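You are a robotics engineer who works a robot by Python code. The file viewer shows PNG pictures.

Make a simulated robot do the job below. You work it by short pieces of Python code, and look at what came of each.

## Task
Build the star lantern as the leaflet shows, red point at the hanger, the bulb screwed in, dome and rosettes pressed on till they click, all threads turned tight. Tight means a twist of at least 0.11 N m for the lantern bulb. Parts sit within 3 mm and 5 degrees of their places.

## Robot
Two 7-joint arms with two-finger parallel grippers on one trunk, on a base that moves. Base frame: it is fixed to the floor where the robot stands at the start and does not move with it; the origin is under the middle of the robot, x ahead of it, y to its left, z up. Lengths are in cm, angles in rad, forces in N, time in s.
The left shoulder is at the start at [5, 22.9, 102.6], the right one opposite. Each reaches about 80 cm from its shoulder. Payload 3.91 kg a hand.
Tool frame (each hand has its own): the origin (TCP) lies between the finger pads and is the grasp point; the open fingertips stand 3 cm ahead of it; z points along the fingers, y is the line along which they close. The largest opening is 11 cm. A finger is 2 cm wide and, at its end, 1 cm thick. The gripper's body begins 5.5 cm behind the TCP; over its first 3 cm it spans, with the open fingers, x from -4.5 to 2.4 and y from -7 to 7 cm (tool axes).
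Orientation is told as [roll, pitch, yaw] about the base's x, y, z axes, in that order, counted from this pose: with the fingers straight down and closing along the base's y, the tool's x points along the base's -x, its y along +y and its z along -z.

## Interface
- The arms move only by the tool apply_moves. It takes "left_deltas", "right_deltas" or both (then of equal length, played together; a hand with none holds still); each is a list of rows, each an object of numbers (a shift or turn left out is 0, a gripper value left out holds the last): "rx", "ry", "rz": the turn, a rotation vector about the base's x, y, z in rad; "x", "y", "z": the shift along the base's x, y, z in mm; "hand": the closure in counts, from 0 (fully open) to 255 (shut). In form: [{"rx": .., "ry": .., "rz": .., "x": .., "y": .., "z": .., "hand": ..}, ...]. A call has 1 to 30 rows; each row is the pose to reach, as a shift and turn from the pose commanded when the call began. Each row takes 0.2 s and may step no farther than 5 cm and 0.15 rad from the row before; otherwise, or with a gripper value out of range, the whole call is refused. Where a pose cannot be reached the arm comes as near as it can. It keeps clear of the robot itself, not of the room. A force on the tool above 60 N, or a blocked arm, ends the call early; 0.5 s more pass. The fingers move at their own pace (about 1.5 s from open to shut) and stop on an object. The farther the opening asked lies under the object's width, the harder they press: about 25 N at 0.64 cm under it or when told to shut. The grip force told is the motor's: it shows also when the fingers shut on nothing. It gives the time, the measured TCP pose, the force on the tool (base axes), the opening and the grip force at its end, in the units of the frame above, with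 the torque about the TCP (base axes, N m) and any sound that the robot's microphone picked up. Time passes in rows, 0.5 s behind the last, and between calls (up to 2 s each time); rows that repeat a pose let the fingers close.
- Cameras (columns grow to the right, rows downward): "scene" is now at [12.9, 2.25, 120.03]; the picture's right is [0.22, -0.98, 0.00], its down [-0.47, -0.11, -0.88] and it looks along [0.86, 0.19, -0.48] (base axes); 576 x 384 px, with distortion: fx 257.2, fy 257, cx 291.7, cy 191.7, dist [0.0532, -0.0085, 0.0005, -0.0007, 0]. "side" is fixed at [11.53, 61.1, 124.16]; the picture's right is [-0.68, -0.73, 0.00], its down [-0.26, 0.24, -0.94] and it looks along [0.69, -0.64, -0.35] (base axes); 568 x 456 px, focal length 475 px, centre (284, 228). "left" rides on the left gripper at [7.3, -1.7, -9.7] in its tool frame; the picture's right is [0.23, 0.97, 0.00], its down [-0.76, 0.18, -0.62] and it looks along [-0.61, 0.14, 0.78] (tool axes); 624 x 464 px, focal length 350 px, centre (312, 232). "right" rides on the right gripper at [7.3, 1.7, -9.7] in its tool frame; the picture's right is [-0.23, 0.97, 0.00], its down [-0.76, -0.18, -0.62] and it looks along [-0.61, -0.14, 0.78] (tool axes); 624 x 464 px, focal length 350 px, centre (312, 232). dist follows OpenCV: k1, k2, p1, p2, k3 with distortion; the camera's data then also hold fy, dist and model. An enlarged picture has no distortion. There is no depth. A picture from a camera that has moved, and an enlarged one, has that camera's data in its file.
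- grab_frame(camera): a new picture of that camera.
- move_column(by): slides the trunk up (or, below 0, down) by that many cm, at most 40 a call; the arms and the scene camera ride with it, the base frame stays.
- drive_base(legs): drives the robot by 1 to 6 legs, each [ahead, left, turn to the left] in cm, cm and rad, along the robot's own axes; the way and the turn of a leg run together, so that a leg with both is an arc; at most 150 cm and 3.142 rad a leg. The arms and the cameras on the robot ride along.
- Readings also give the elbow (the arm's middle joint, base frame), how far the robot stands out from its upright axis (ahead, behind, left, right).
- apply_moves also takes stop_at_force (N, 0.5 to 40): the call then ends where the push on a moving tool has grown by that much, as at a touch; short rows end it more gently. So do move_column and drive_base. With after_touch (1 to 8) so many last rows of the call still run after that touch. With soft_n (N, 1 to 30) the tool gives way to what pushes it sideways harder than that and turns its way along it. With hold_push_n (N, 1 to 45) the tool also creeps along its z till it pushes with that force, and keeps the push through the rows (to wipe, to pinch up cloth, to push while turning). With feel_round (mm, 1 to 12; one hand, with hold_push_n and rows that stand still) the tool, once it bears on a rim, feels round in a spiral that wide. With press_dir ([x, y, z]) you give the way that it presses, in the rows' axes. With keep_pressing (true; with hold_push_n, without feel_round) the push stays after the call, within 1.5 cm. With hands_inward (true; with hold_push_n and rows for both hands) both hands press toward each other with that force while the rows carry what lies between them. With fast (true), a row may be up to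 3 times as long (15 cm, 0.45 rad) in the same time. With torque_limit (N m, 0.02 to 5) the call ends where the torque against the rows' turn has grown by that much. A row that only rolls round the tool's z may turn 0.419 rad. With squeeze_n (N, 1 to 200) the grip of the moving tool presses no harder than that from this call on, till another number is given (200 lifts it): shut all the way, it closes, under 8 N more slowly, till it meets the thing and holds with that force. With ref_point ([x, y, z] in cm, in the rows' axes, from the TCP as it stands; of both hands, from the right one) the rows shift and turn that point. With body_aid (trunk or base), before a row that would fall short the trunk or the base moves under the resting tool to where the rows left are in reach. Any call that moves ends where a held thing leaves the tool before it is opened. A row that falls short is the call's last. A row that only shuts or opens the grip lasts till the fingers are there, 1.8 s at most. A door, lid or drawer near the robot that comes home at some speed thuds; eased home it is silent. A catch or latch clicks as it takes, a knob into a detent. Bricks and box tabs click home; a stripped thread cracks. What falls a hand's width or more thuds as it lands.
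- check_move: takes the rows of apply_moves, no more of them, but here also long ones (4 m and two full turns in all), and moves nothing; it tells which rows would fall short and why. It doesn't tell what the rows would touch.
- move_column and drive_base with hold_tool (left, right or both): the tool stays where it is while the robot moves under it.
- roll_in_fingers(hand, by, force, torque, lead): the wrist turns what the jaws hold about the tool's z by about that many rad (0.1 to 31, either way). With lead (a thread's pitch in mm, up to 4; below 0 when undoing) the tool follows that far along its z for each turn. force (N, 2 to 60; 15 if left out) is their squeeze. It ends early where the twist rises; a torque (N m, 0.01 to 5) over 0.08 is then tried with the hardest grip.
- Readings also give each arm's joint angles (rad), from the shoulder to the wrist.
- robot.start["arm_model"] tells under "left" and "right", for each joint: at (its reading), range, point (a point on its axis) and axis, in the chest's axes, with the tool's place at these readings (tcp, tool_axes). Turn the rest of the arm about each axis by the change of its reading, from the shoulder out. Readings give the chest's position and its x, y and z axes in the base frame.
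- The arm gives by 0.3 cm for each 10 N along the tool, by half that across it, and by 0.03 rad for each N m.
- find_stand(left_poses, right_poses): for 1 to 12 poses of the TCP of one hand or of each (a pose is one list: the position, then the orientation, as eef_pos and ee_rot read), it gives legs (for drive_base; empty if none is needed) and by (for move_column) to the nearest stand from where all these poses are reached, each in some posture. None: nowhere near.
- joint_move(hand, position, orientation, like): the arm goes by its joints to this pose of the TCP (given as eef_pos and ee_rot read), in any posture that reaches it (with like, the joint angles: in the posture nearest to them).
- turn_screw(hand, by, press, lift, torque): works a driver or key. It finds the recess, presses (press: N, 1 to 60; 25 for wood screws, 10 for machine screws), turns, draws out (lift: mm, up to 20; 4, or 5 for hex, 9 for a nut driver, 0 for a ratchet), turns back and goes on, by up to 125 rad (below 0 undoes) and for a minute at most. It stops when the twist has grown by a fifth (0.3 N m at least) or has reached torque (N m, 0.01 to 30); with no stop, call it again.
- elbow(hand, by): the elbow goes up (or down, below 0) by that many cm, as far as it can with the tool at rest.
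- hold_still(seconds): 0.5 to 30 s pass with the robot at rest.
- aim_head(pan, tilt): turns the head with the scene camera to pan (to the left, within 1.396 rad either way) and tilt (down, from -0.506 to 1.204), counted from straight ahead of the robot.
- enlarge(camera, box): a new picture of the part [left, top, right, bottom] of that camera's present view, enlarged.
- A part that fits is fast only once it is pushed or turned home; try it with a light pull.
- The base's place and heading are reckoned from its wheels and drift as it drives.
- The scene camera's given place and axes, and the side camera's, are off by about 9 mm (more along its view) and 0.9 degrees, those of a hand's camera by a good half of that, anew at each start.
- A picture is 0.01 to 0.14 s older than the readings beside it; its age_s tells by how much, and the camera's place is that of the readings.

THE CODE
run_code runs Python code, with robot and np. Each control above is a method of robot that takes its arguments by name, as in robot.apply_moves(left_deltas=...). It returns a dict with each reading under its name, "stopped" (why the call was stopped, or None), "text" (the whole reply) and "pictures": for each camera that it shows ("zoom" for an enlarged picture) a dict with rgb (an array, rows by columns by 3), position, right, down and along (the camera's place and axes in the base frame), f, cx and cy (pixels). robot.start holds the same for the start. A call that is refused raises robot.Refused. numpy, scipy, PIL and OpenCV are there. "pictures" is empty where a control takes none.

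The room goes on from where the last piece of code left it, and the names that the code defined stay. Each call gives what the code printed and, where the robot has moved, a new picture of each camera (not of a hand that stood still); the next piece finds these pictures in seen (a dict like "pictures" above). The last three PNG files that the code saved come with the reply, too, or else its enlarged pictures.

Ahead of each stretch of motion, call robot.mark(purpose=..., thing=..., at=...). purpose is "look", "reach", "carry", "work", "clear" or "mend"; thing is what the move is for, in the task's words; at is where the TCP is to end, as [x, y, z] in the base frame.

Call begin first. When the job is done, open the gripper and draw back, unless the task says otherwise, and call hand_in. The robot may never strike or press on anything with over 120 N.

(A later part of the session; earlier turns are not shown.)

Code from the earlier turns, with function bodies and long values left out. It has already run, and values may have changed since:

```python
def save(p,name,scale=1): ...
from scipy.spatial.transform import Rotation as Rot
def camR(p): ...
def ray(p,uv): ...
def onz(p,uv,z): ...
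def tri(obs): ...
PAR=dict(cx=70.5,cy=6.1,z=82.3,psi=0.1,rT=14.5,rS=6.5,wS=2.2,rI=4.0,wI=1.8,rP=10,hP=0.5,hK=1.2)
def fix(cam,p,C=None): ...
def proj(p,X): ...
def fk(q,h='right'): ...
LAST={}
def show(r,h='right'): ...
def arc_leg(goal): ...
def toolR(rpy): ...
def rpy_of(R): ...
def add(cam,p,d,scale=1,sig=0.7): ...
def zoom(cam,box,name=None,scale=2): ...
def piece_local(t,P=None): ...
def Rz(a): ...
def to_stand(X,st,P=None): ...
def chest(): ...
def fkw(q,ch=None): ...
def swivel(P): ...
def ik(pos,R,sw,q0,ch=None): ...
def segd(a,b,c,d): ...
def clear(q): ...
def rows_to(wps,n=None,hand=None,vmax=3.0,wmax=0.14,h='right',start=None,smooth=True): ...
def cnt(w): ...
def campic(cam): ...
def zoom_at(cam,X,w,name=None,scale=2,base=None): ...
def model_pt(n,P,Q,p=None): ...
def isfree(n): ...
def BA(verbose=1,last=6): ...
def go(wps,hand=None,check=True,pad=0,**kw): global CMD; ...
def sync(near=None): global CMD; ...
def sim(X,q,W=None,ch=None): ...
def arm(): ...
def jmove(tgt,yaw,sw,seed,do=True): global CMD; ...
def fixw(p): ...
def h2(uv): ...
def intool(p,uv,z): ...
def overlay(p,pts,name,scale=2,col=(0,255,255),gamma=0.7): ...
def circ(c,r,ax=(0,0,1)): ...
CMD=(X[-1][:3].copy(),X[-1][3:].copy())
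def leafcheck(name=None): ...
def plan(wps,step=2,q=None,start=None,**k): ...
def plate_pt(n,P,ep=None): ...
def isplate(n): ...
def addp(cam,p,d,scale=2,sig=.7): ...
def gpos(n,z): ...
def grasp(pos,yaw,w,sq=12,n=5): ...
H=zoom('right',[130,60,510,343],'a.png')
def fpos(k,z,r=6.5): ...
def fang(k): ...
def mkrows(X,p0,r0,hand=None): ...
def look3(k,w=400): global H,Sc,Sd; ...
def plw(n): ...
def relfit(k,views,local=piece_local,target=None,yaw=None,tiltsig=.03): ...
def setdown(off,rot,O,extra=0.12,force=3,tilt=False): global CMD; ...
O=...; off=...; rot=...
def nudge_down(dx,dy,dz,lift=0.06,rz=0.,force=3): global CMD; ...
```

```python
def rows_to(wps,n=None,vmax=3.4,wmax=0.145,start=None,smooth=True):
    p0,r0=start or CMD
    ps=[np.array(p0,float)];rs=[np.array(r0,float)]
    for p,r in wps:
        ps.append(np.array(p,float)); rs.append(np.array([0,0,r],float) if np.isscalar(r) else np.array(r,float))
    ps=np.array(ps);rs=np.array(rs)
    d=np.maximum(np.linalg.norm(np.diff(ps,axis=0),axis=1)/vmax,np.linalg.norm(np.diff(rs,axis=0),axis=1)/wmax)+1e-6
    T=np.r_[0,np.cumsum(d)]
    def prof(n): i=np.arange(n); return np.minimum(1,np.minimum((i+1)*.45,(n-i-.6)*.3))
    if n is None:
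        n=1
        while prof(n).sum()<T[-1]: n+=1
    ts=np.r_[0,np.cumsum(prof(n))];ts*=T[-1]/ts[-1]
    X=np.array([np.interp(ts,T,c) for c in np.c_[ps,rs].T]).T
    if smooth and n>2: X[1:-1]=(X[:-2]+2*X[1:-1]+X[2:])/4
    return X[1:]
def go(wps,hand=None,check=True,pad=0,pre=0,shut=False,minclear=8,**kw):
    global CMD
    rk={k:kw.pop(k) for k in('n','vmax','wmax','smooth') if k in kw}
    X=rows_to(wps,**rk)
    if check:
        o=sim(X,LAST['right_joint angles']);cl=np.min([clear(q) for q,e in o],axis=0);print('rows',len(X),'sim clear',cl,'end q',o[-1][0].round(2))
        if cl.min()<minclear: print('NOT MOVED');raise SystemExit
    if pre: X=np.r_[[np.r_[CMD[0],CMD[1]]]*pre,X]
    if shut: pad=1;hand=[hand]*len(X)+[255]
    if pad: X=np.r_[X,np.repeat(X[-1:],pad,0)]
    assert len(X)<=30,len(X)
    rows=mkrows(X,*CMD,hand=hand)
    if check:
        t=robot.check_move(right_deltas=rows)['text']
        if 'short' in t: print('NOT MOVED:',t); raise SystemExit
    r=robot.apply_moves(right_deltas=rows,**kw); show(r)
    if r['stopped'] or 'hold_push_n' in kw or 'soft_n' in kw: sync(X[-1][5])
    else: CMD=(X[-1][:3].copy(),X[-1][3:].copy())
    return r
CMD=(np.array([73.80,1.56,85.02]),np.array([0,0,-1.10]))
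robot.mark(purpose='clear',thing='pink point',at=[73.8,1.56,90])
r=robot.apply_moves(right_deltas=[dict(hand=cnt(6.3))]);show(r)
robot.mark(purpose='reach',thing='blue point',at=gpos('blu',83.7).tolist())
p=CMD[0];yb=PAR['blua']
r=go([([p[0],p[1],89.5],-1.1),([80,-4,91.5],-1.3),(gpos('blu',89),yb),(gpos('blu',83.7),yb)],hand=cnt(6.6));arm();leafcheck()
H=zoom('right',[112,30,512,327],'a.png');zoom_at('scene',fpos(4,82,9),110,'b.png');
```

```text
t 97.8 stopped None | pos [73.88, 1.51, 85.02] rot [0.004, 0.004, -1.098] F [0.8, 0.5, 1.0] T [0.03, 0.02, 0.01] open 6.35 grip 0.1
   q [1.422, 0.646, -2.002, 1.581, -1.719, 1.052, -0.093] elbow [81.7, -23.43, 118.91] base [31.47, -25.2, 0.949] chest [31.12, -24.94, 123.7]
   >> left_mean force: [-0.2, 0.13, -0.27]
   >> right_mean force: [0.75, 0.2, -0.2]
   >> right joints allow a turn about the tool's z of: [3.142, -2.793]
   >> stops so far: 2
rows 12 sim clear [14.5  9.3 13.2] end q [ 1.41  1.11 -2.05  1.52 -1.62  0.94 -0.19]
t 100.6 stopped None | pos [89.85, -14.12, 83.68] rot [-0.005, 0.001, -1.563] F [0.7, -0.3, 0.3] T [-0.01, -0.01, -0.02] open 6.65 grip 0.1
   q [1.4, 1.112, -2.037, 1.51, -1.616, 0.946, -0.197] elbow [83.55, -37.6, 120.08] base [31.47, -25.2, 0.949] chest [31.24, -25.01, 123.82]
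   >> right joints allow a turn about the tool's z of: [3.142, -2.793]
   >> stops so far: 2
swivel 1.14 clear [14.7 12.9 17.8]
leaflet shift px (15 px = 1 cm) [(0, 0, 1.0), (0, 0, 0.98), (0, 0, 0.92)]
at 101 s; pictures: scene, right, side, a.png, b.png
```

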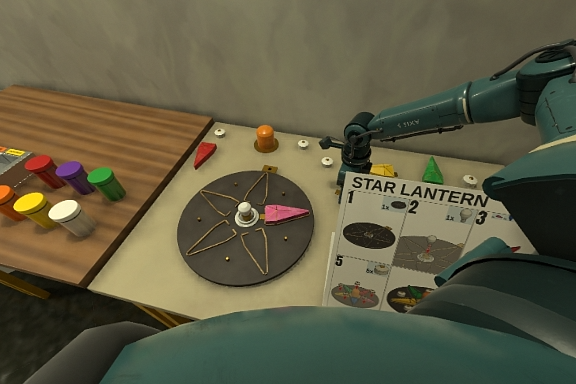

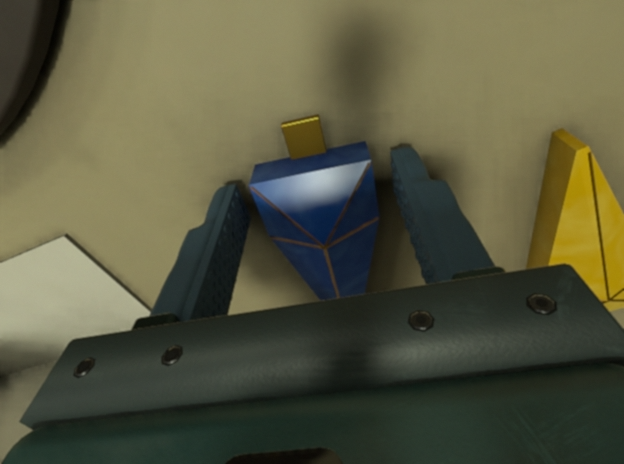

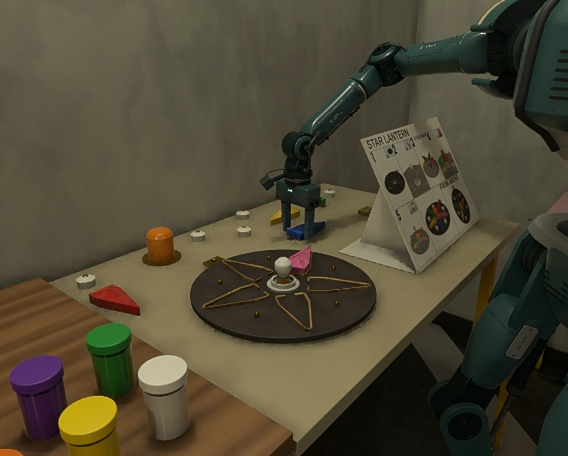

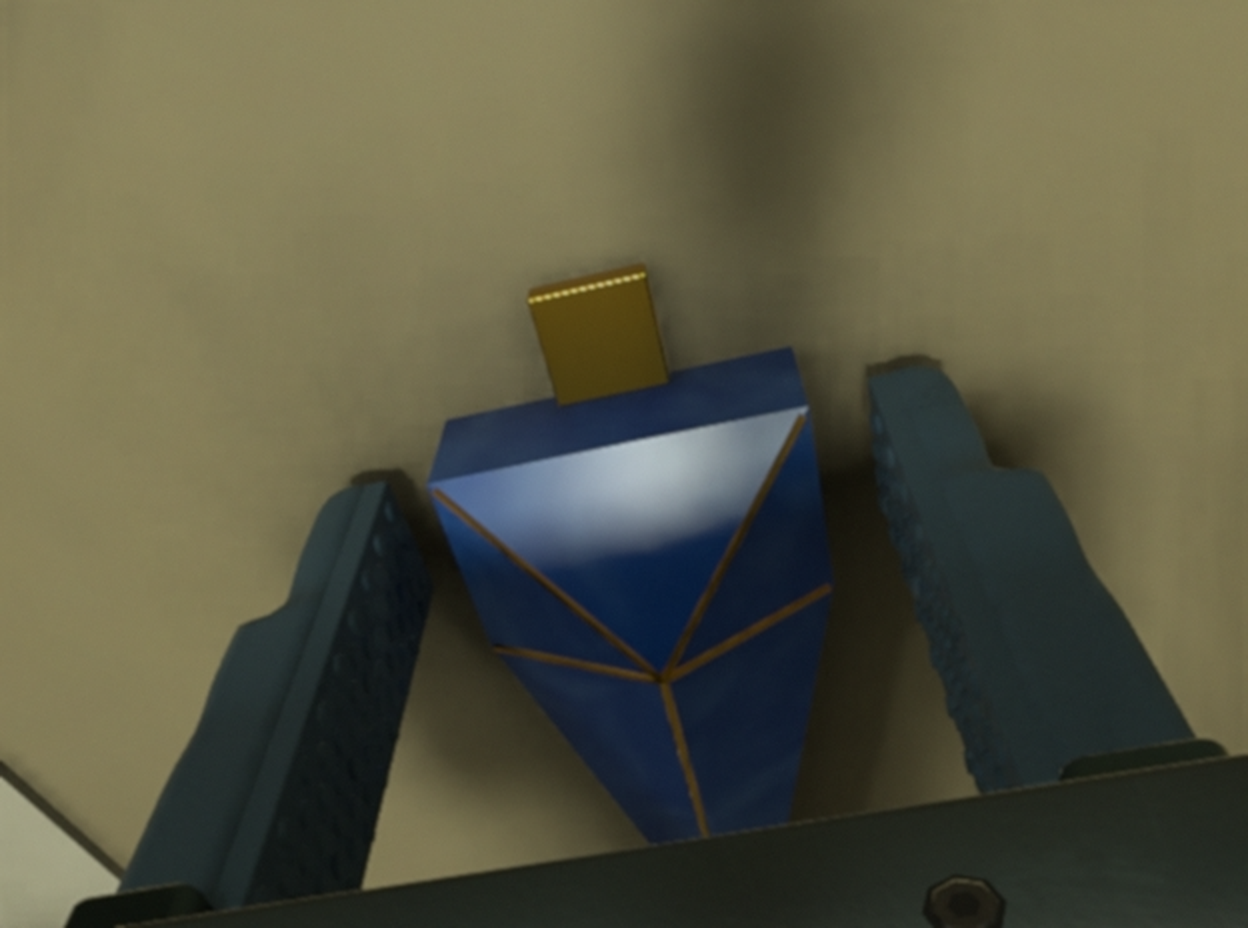

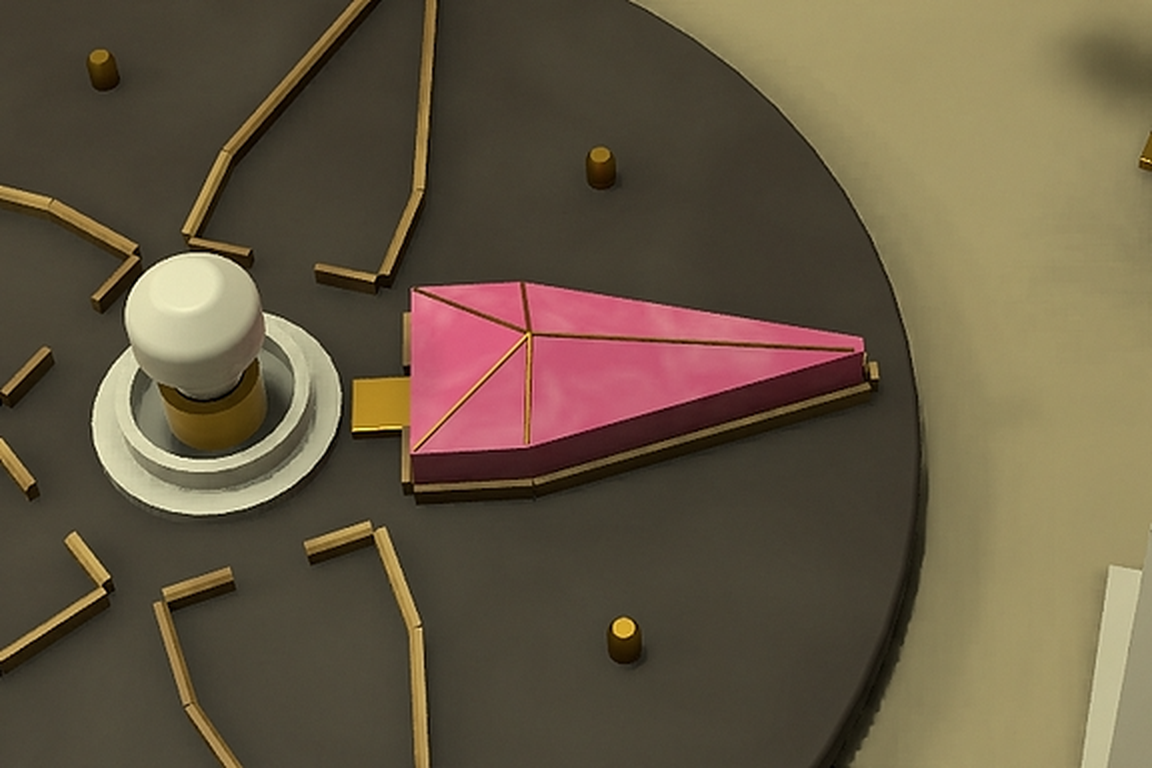

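```python
def shut(sq=12):
    r=robot.apply_moves(right_deltas=[dict(hand=255)],squeeze_n=sq);show(r);return r
r=shut();assert 4.7<r['right_opening']<5.1
robot.mark(purpose='carry',thing='blue point',at=fpos(3,85.1).tolist())
p=CMD[0];ya=fang(3)-2*np.pi
r=go([([p[0],p[1],88.5],yb),([85,-3,91.5],-1.75),([72,1,92],-2.2),(fpos(3,89.5,6.55),ya),(fpos(3,86.3,6.55),ya)]);arm();leafcheck();print(CMD)
look3(3)
```

```text
t 102.1 stopped None | pos [89.84, -14.13, 83.68] rot [-0.003, 0.003, -1.563] F [0.3, 0.7, -0.4] T [0.0, 0.02, -0.02] open 4.94 grip 12.4
   q [1.4, 1.112, -2.039, 1.51, -1.616, 0.946, -0.197] elbow [83.55, -37.6, 120.08] base [31.47, -25.2, 0.949] chest [31.24, -25.01, 123.82]
   >> left_mean force: [-0.25, 0.1, -0.08]
   >> right_mean force: [0.01, 0.18, -0.05]
   >> right joints allow a turn about the tool's z of: [3.142, -2.793]
   >> stops so far: 2
rows 15 sim clear [13.5  8.4 15.2] end q [ 1.42  0.53 -1.98  1.69 -1.77  1.11  1.4 ]
t 105.5 stopped None | pos [66.23, 2.83, 86.11] rot [0.0, 0.002, -2.354] F [0.4, 0.7, 0.8] T [0.01, 0.02, 0.01] open 4.94 grip 12.0
   q [1.414, 0.532, -1.97, 1.684, -1.78, 1.119, 1.395] elbow [80.06, -20.24, 118.66] base [31.47, -25.2, 0.949] chest [31.24, -25.01, 123.84]
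   >> right joints allow a turn about the tool's z of: [1.571, -4.363]
   >> stops so far: 2
swivel 1.33 clear [13.4  8.3 18.8]
leaflet shift px (15 px = 1 cm) [(0, 0, 1.0), (0, 0, 1.0), (0, 0, 1.0)]
(array([66.208,  2.878, 86.3  ]), array([ 0.   ,  0.   , -2.357]))
at 106 s; pictures: scene, right, side, a.png, b.png, c.png
```

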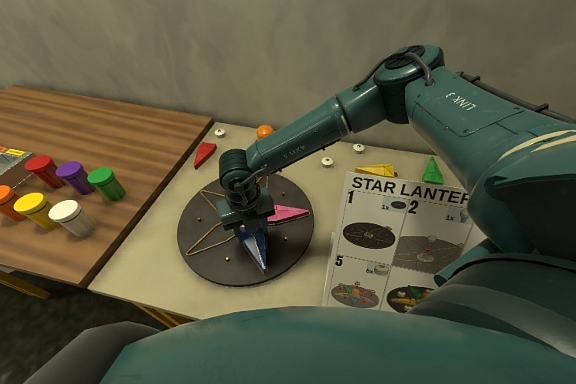

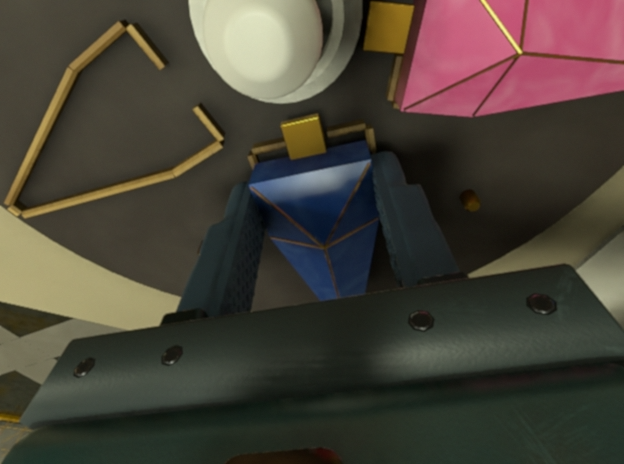

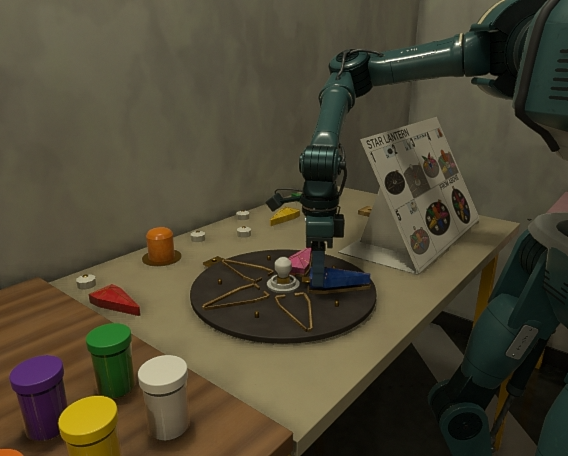

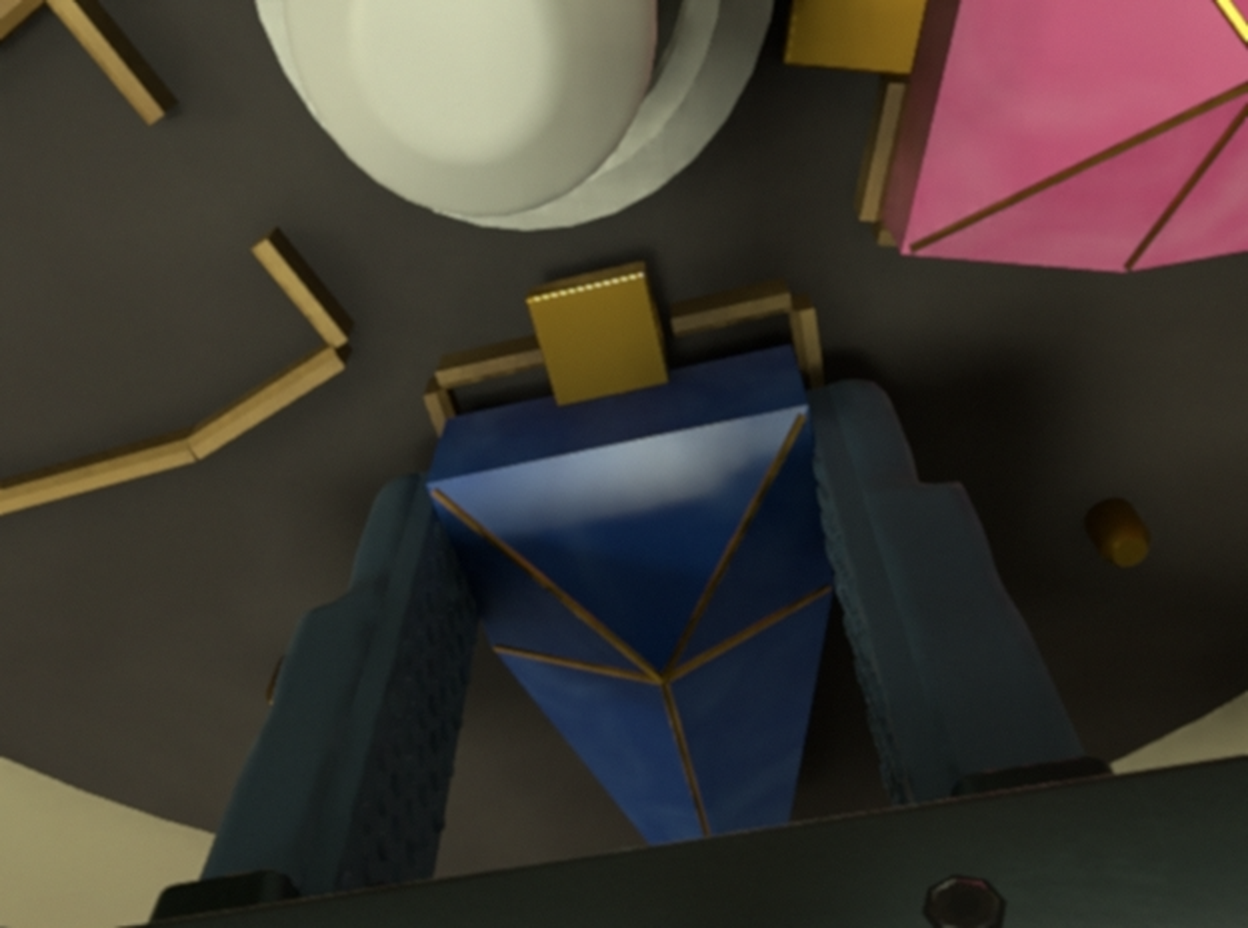

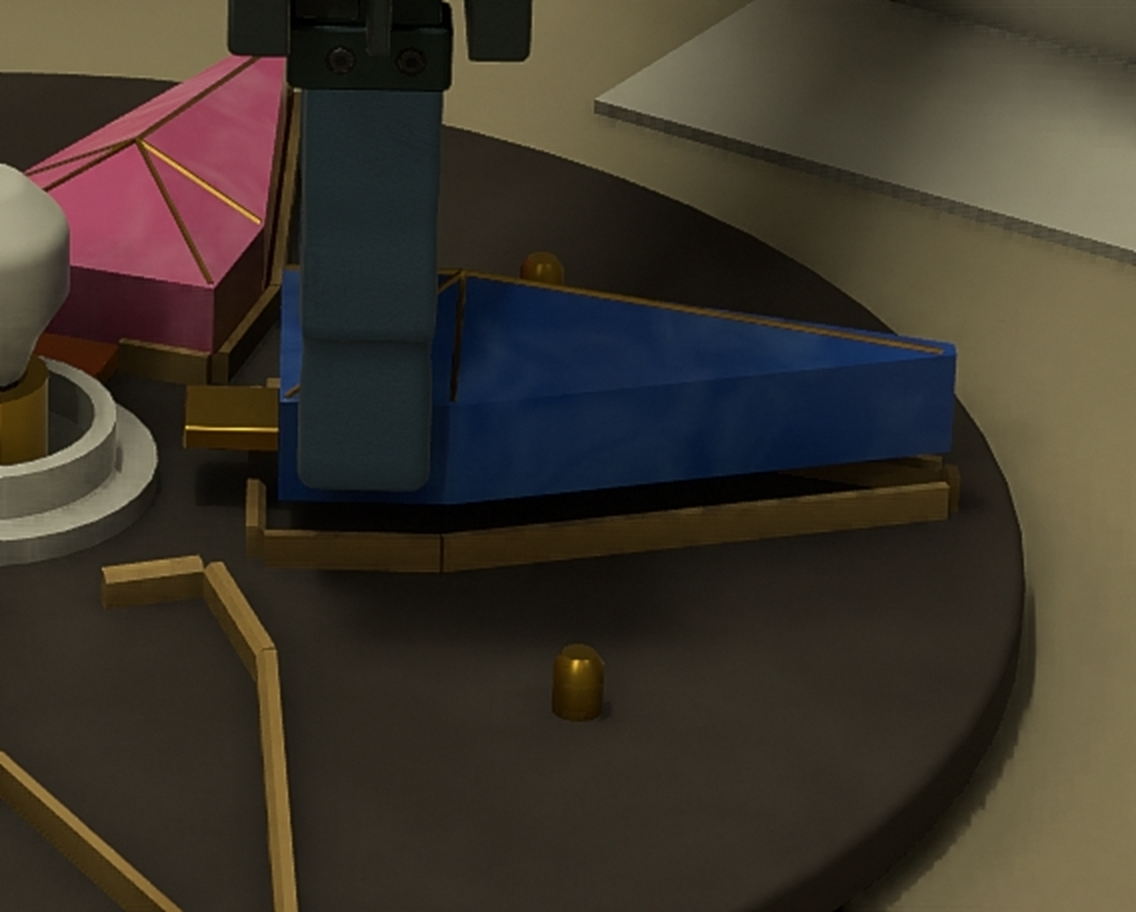

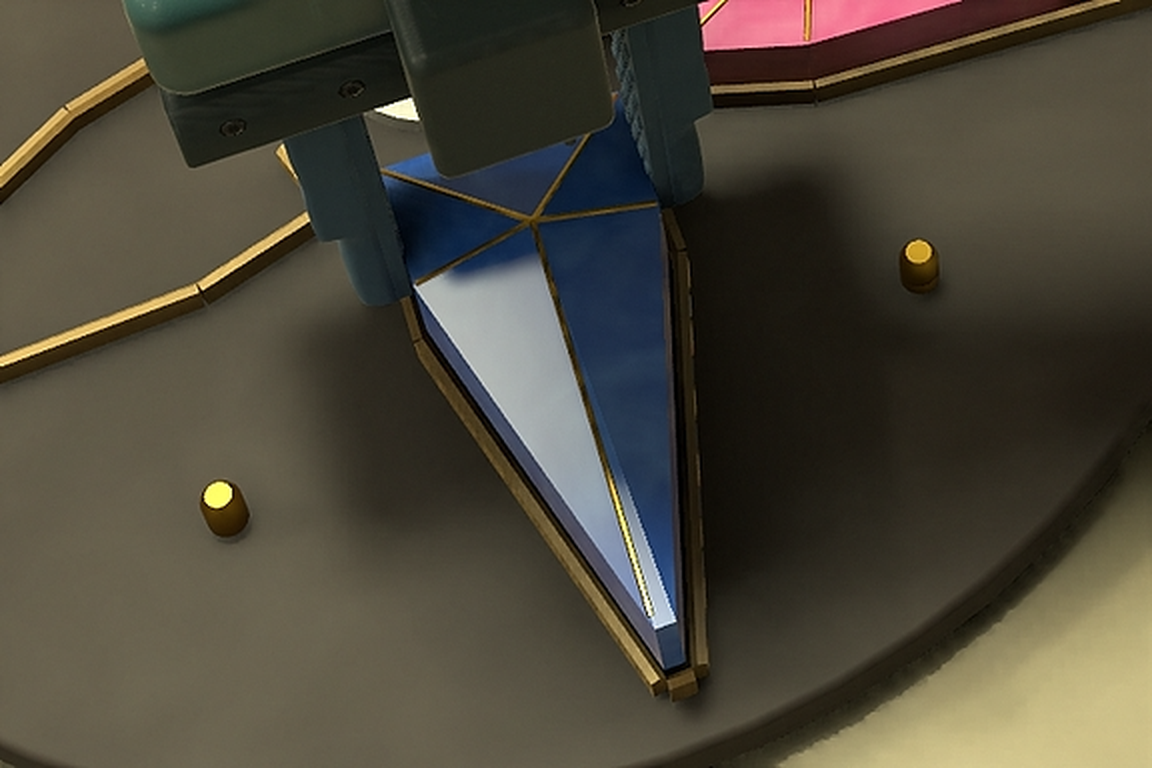

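```python
off,rot,O=relfit(3,[(H,dict(IL3=(802,302),IR3=(429,384),IL2=(345,354),SL2=(192,449),IR4=(866,233),P3=(1130,548)),dict(cL=(809,406),cR=(429,484),cLb=(792,347),cRb=(447,420),A=(663,681),sL=(833,587),sR=(492,649))),
(Sd,dict(IR4=(219,355),IR3=(255,533),SR3=(442,537),T3=(953,472),IL2=(212,560),SL2=(266,650),P2=(578,651),P3=(542,258)),dict(cR=(280,402),cRb=(279,499),cL=(283,266),A=(463,271),T=(956,350),Tb=(951,446))),
(Sc,dict(T3=(682,679),SR3=(416,342),SL3=(683,250),SL2=(199,290),SR2=(66,109),SR4=(814,84),P2=(217,494),P3=(918,251)),dict(T=(665,626),Tb=(673,667),A=(533,221),sR=(414,286),sL=(661,205)))])
print(H['position']-H['tR']@[7.3,1.7,-9.7],CMD)
```

```text
right rms 0.96 worst SL2 1.8 [-0.045 -0.022  0.106] [-0.085 -0.413 -0.26 ]
side rms 0.86 worst cRb 1.4 [ 0.062 -0.008  0.122] [-0.382 -0.591  0.569]
scene rms 0.86 worst SR3 1.8 [-0.047  0.016  0.091] [-0.021  0.29  -0.084]
offset [-0.126 -0.089  1.009] rot [-0.004 -0.004 -0.007] sd [0.014 0.013 0.016 0.004 0.005 0.002] | along,across [ 0.152 -0.026] roll,pitch [ 0.005 -0.   ]
[66.268  2.8   86.225] (array([66.208,  2.878, 86.3  ]), array([ 0.   ,  0.   , -2.357]))
at 106 s; pictures: none, as the robot has not moved
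```

```python
c0=CMD[0].copy()
nudge_down(0.125,0.07,1.1,lift=-0.0,rz=.005);look3(3)
```

```text
t 107.8 stopped stopped in row 9 (right hand): the force on the tool changed by as much as was asked; the commanded pose now lies on the row's line, as far along as the tool got | pos [66.48, 2.94, 85.39] rot [0.002, 0.002, -2.352] F [-0.2, -0.4, 0.1] T [-0.02, -0.01, 0.01] open 4.94 grip 11.8
   q [1.401, 0.525, -1.972, 1.667, -1.785, 1.112, 1.389] elbow [79.56, -20.16, 118.37] base [31.47, -25.2, 0.949] chest [31.25, -25.01, 123.84]
   >> right joints allow a turn about the tool's z of: [1.571, -4.363]
   >> stops so far: 2
   >> stopped in row 9 (right hand): the force on the tool changed by as much as was asked; the commanded pose now lies on the row's line, as far along as the tool got
moved [ 0.25  0.11 -0.72]
at 108 s; pictures: scene, right, side, a.png, b.png, c.png
```

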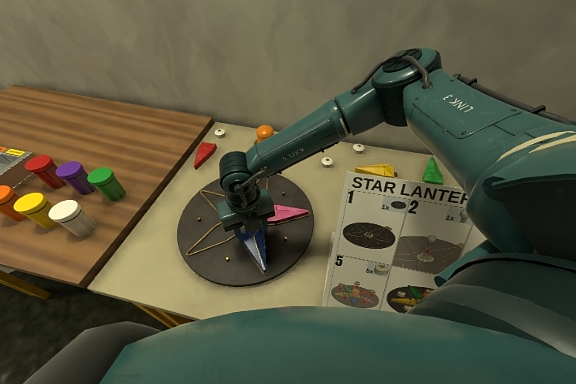

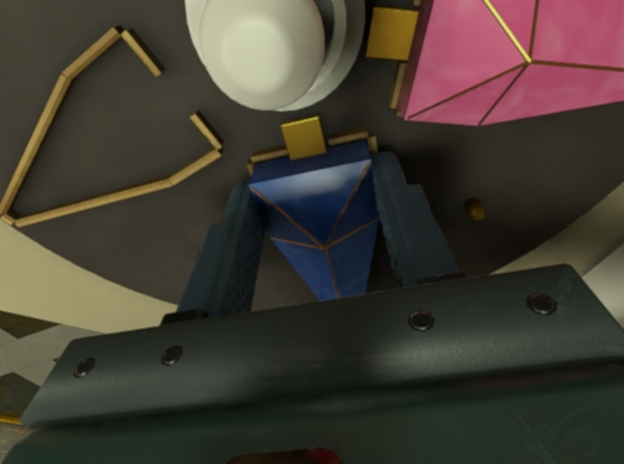

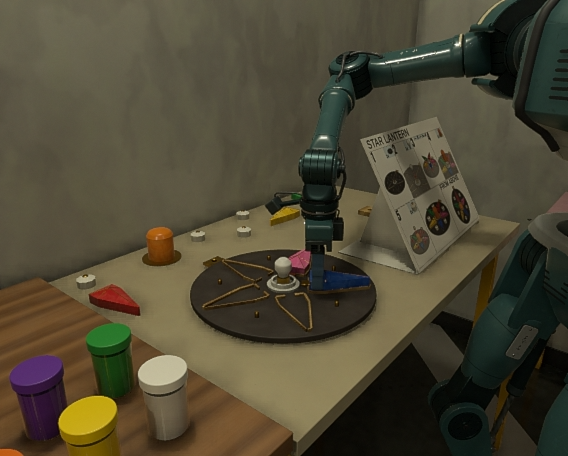

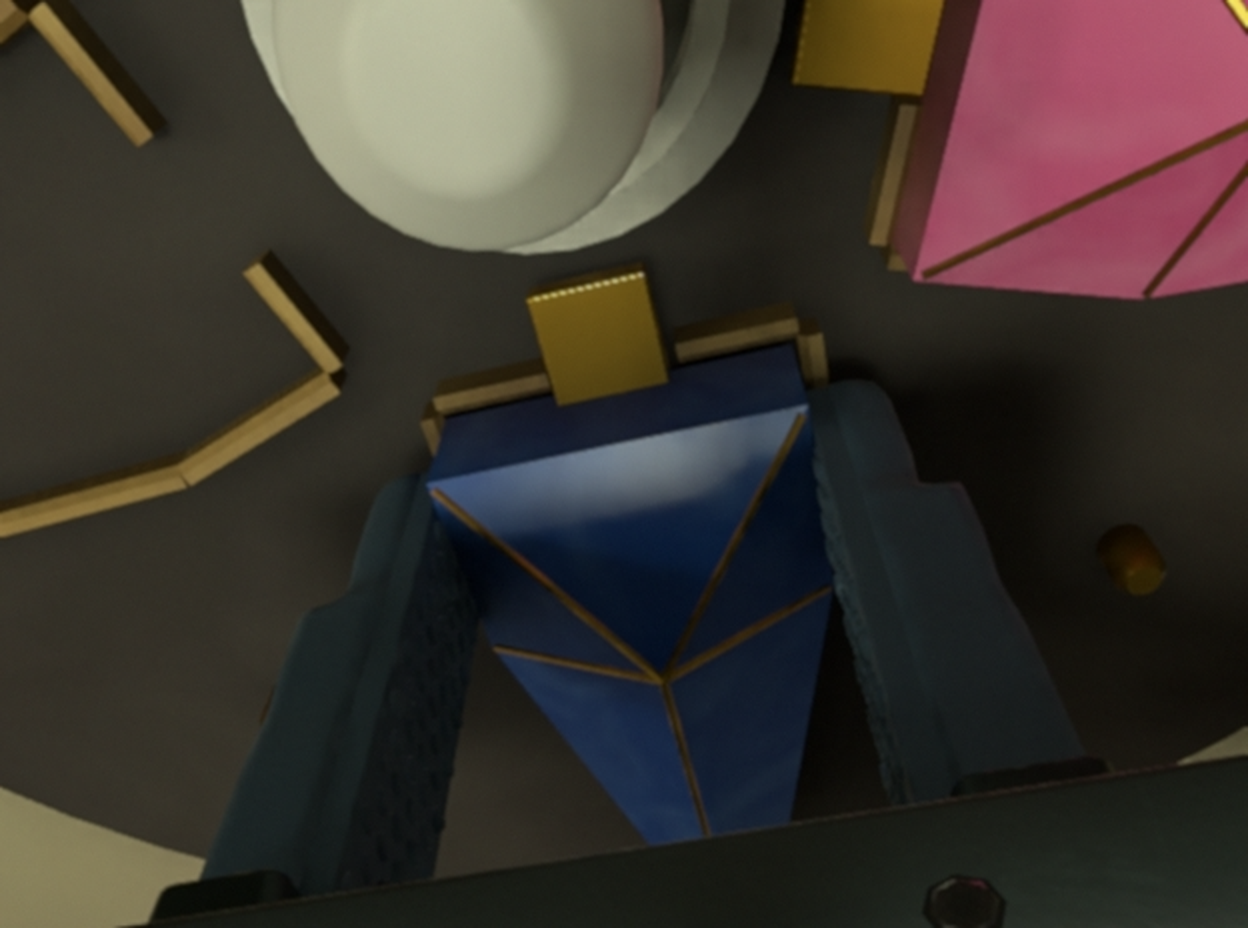

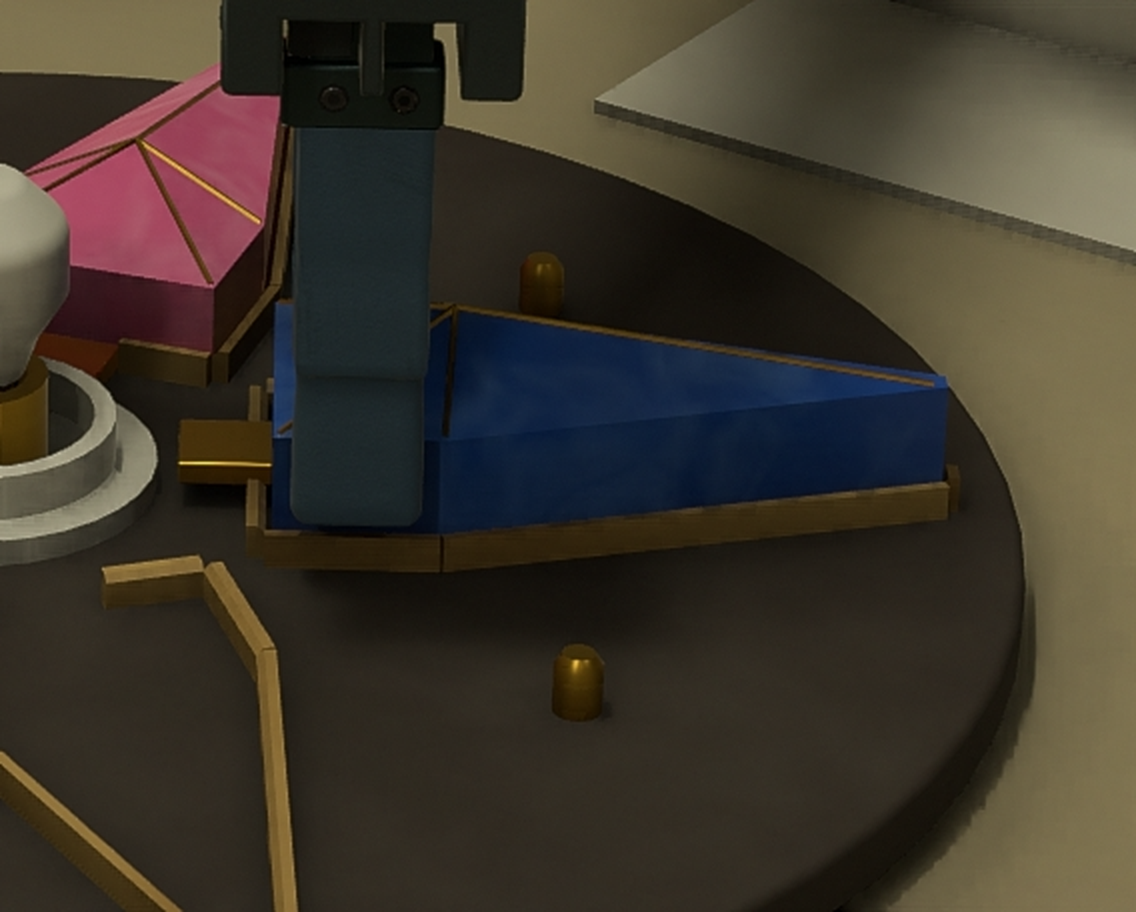

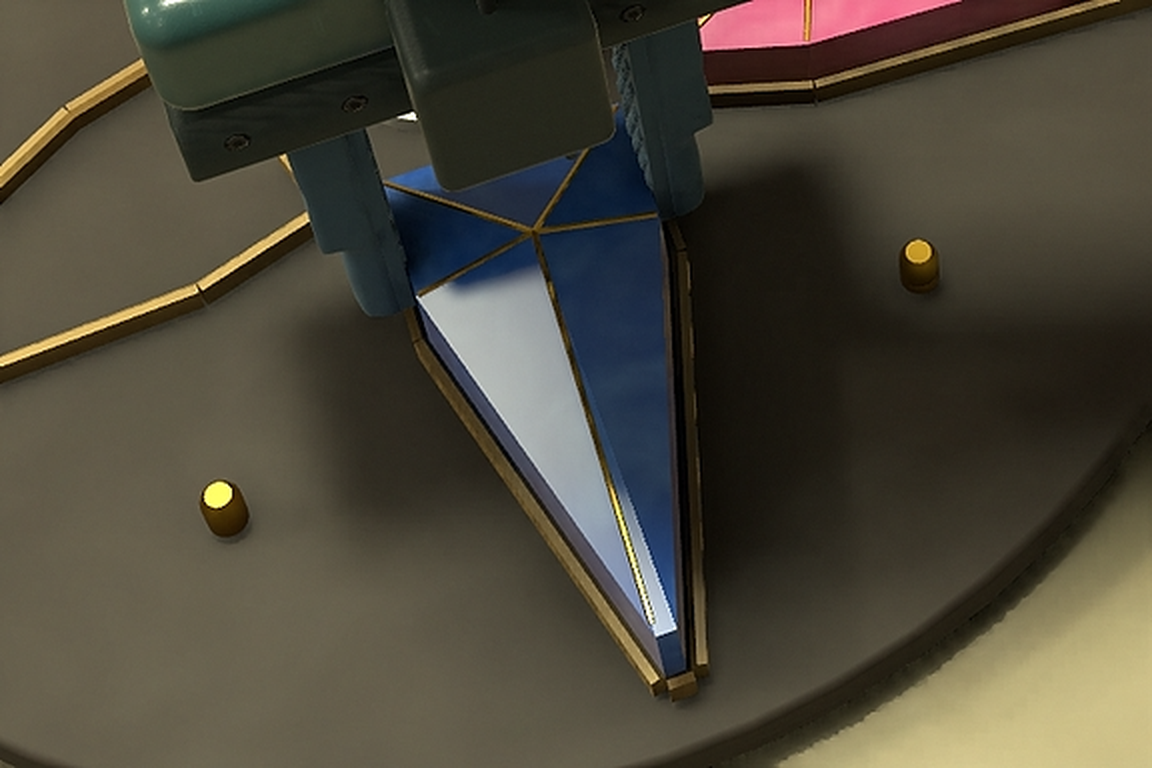

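```python
off,rot,O=relfit(3,[(H,dict(IL3=(808,326),IR3=(424,408),IL2=(341,380),SL2=(183,474),IR4=(876,258),P3=(1145,576)),dict(cL=(809,406),cR=(429,484),cLb=(792,347),cRb=(447,420),A=(663,681),sL=(833,587),sR=(492,649))),
(Sd,dict(IR4=(219,355),IR3=(255,533),SR3=(442,537),T3=(953,472),IL2=(212,560),SL2=(266,650),P2=(578,651),P3=(542,258)),dict(cR=(273,437),cL=(276,301),A=(455,306),T=(946,384))),
(Sc,dict(T3=(682,679),SR3=(416,342),SL3=(683,250),SL2=(199,290),SR2=(66,109),SR4=(814,84),P2=(217,494),P3=(918,251)),dict(T=(665,632),A=(536,232),sR=(417,297),sL=(661,215)))])
print(H['position']-H['tR']@[7.3,1.7,-9.7],CMD)
zoom('right',[240,105,390,216],'a.png');zoom_at('scene',fpos(3,82,15),45,'b.png');zoom_at('left',fpos(3,82,8),150,'c.png');
```

```text
right rms 1.11 worst SL2 2.3 [-0.023  0.053  0.043] [-0.891 -1.017  0.605]
side rms 0.66 worst SL2 1.0 [ 0.048 -0.02   0.034] [-0.351 -0.538  0.366]
scene rms 0.87 worst SR3 1.8 [-0.03   0.031  0.043] [0.344 0.128 0.132]
offset [-0.047 -0.005  0.4  ] rot [-0.004 -0.002 -0.005] sd [0.015 0.014 0.017 0.005 0.005 0.003] | along,across [ 0.037 -0.03 ] roll,pitch [ 0.005 -0.001]
[66.36   2.884 85.512] (array([66.48,  2.94, 85.39]), array([ 0.   ,  0.   , -2.352]))
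at 108 s; pictures: a.png, b.png, c.png
```

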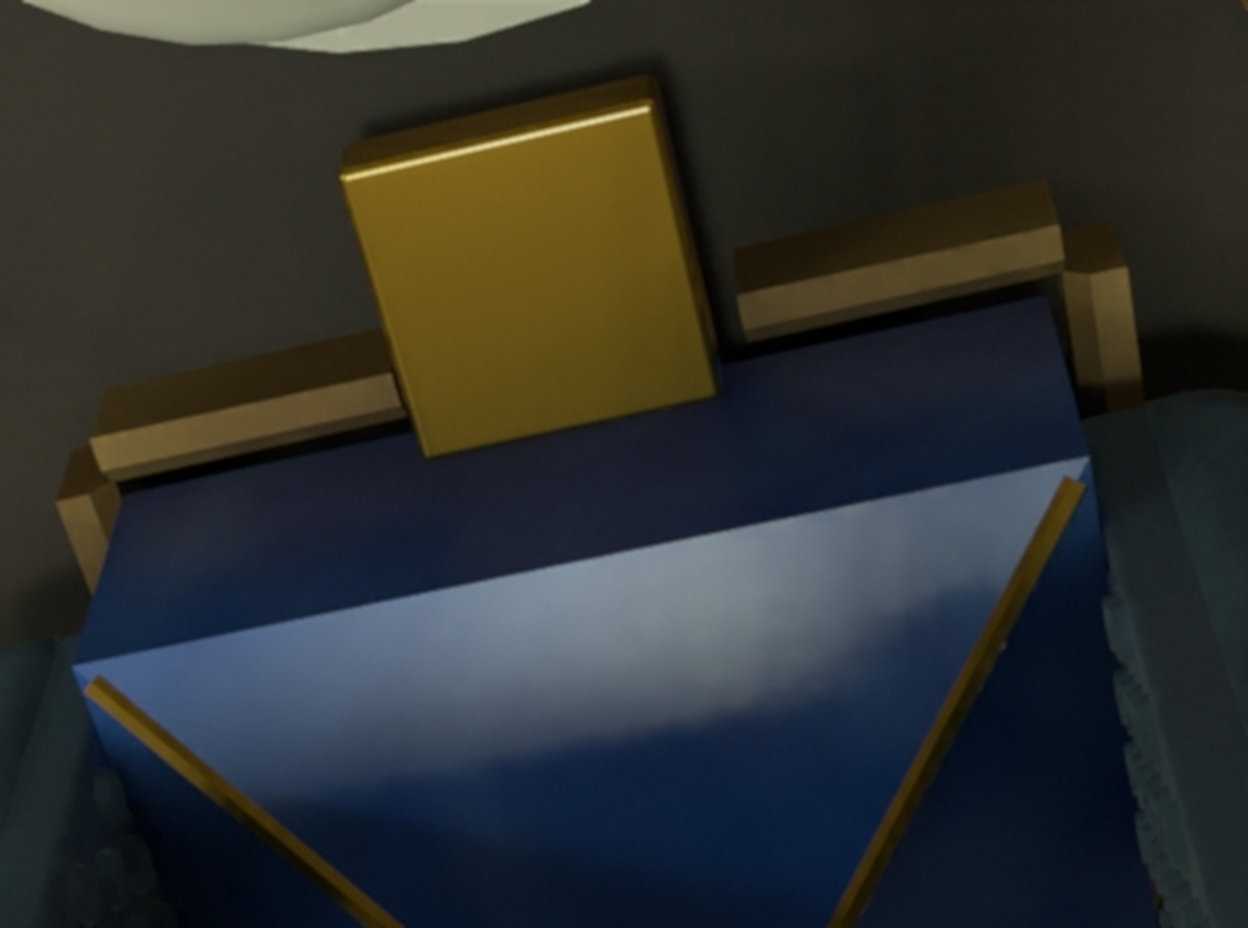

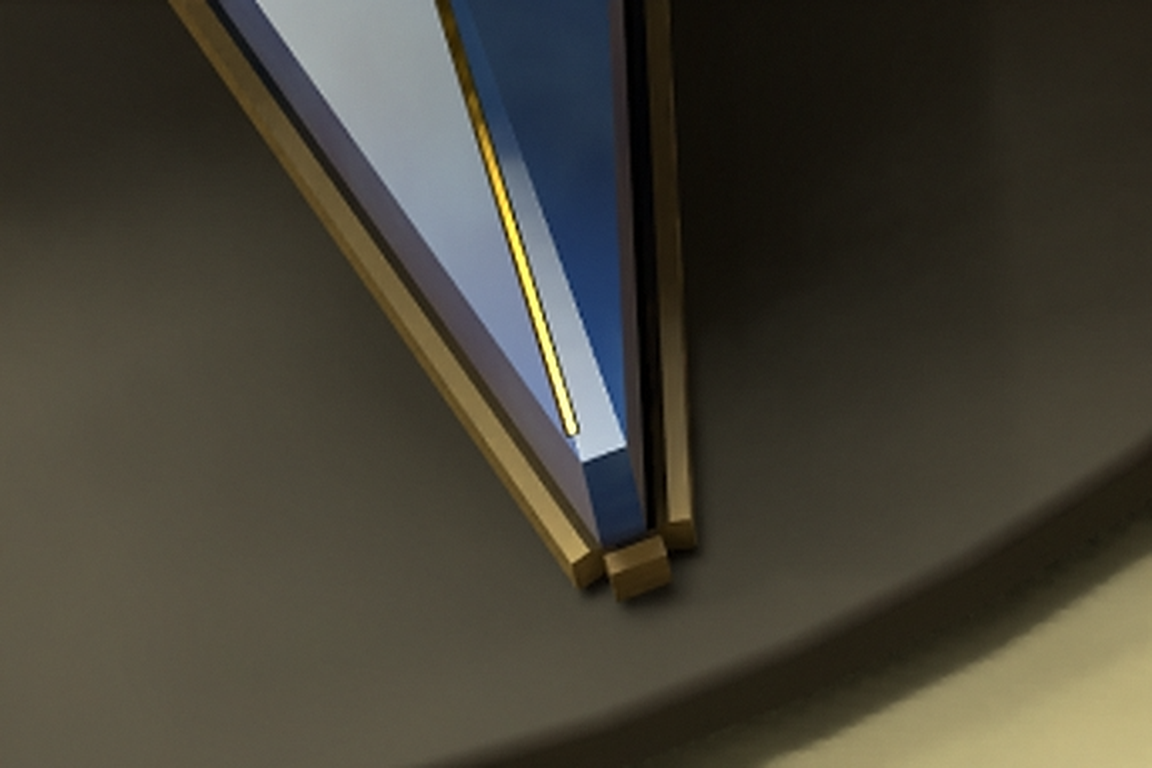

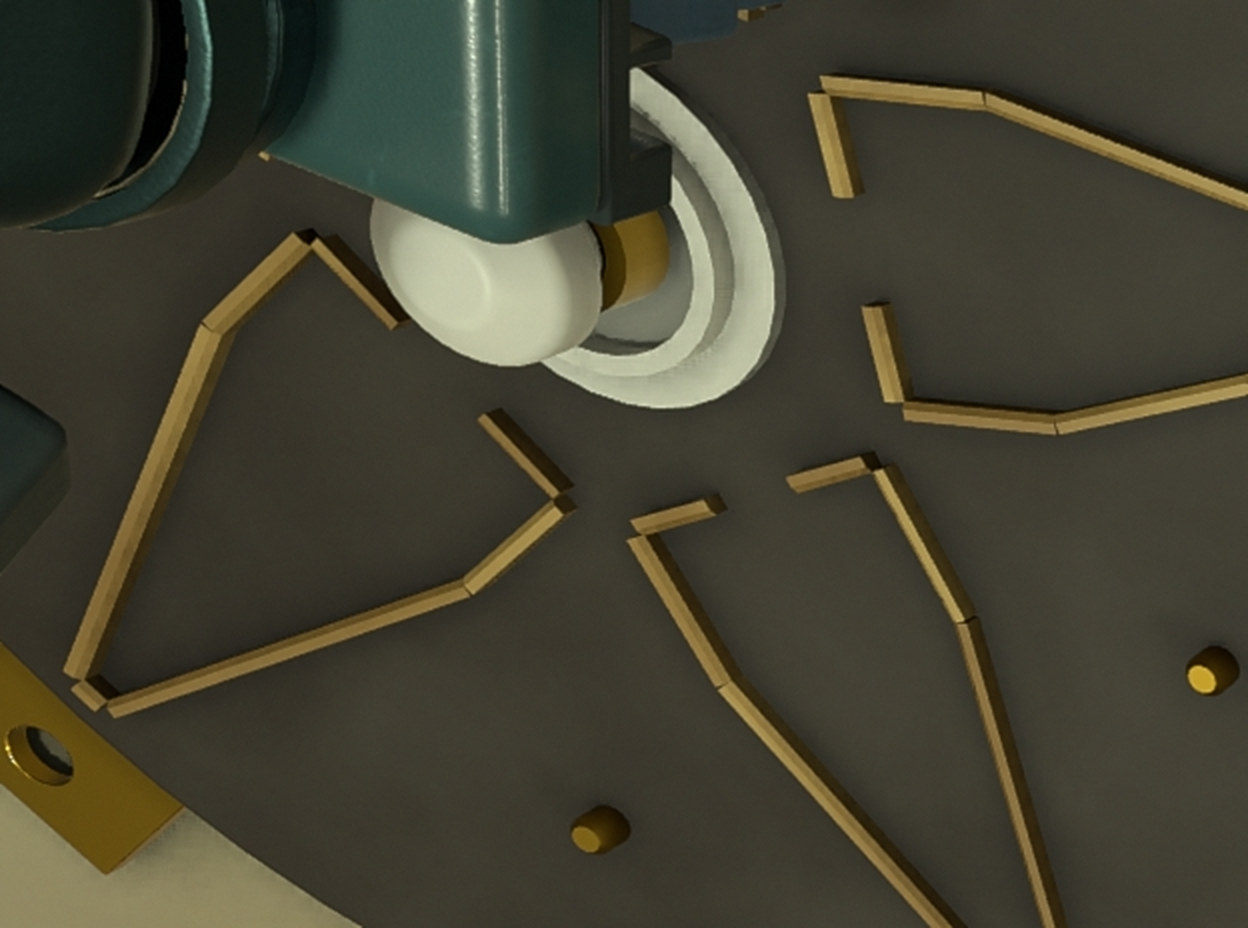

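```python
def camtcp():
    p=robot.grab_frame(camera='right')['pictures']['right'];return (p['position']-toolR(LAST['right_ee_rot'])@[7.3,1.7,-9.7])*.7+.3*np.array(LAST['right_eef_pos'])
r=robot.apply_moves(right_deltas=[dict(z=-2.5,x=.2),dict(z=-3.9,x=.2),dict(z=-3.9,x=.2,hand=cnt(6.2))]);show(r)
CMD=(camtcp(),CMD[1])
robot.mark(purpose='clear',thing='blue point',at=(CMD[0]+[0,0,6]).tolist())
show(robot.elbow(hand='right',by=8));arm()
robot.mark(purpose='reach',thing='yellow point',at=gpos('yel',83.7).tolist())
p=CMD[0];yy=PAR['yela']-2*np.pi
r=go([([p[0],p[1],90.5],-2.352),([72,1,93],-2.6),([88,-4,93],-3.5),(gpos('yel',89),yy),(gpos('yel',83.7),yy)],hand=cnt(6.6));arm();leafcheck()
H=zoom('right',[112,30,512,327],'a.png');zoom_at('scene',fpos(3,82,9),110,'b.png');
```

```text
t 108.7 stopped None | pos [66.41, 2.81, 85.33] rot [0.002, 0.002, -2.352] F [-0.1, 0.2, 0.9] T [-0.01, -0.02, 0.01] open 6.23 grip 0.0
   q [1.396, 0.524, -1.972, 1.662, -1.789, 1.107, 1.388] elbow [79.81, -20.12, 118.05] base [31.47, -25.2, 0.949] chest [31.24, -25.01, 123.84]
   >> right joints allow a turn about the tool's z of: [1.571, -4.363]
   >> stops so far: 2
t 110.0 stopped None | pos [66.38, 2.81, 85.29] rot [0.0, 0.002, -2.352] F [0.2, -0.8, 0.3] T [0.03, 0.01, 0.03] open 6.23 grip 0.1
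   q [1.689, 0.33, -2.41, 1.662, -1.506, 0.768, 1.421] elbow [77.04, -15.36, 125.66] base [31.47, -25.2, 0.949] chest [31.26, -25.03, 123.82]
   >> stops so far: 2
swivel 0.88 clear [19.1 12.5 19. ]
rows 21 sim clear [16.1 13.3 15.2] end q [ 1.56  1.05 -2.48  1.01 -0.97  0.83  1.96]
t 114.6 stopped None | pos [102.8, -23.23, 83.61] rot [0.004, 0.002, 1.854] F [-0.2, -0.4, 0.3] T [-0.02, 0.0, 0.0] open 6.65 grip 0.1
   q [1.377, 1.121, -2.11, 0.997, -1.21, 0.941, 2.019] elbow [83.23, -38.33, 119.64] base [31.47, -25.2, 0.949] chest [31.25, -25.0, 123.81]
   >> right joints allow a turn about the tool's z of: [1.047, -5.061]
   >> stops so far: 2
swivel 0.95 clear [14.3 14.6 28.6]
leaflet shift px (15 px = 1 cm) [(0, 0, 1.0), (0, 0, 0.98), (0, 0, 0.92)]
at 115 s; pictures: scene, right, side, a.png, b.png
```

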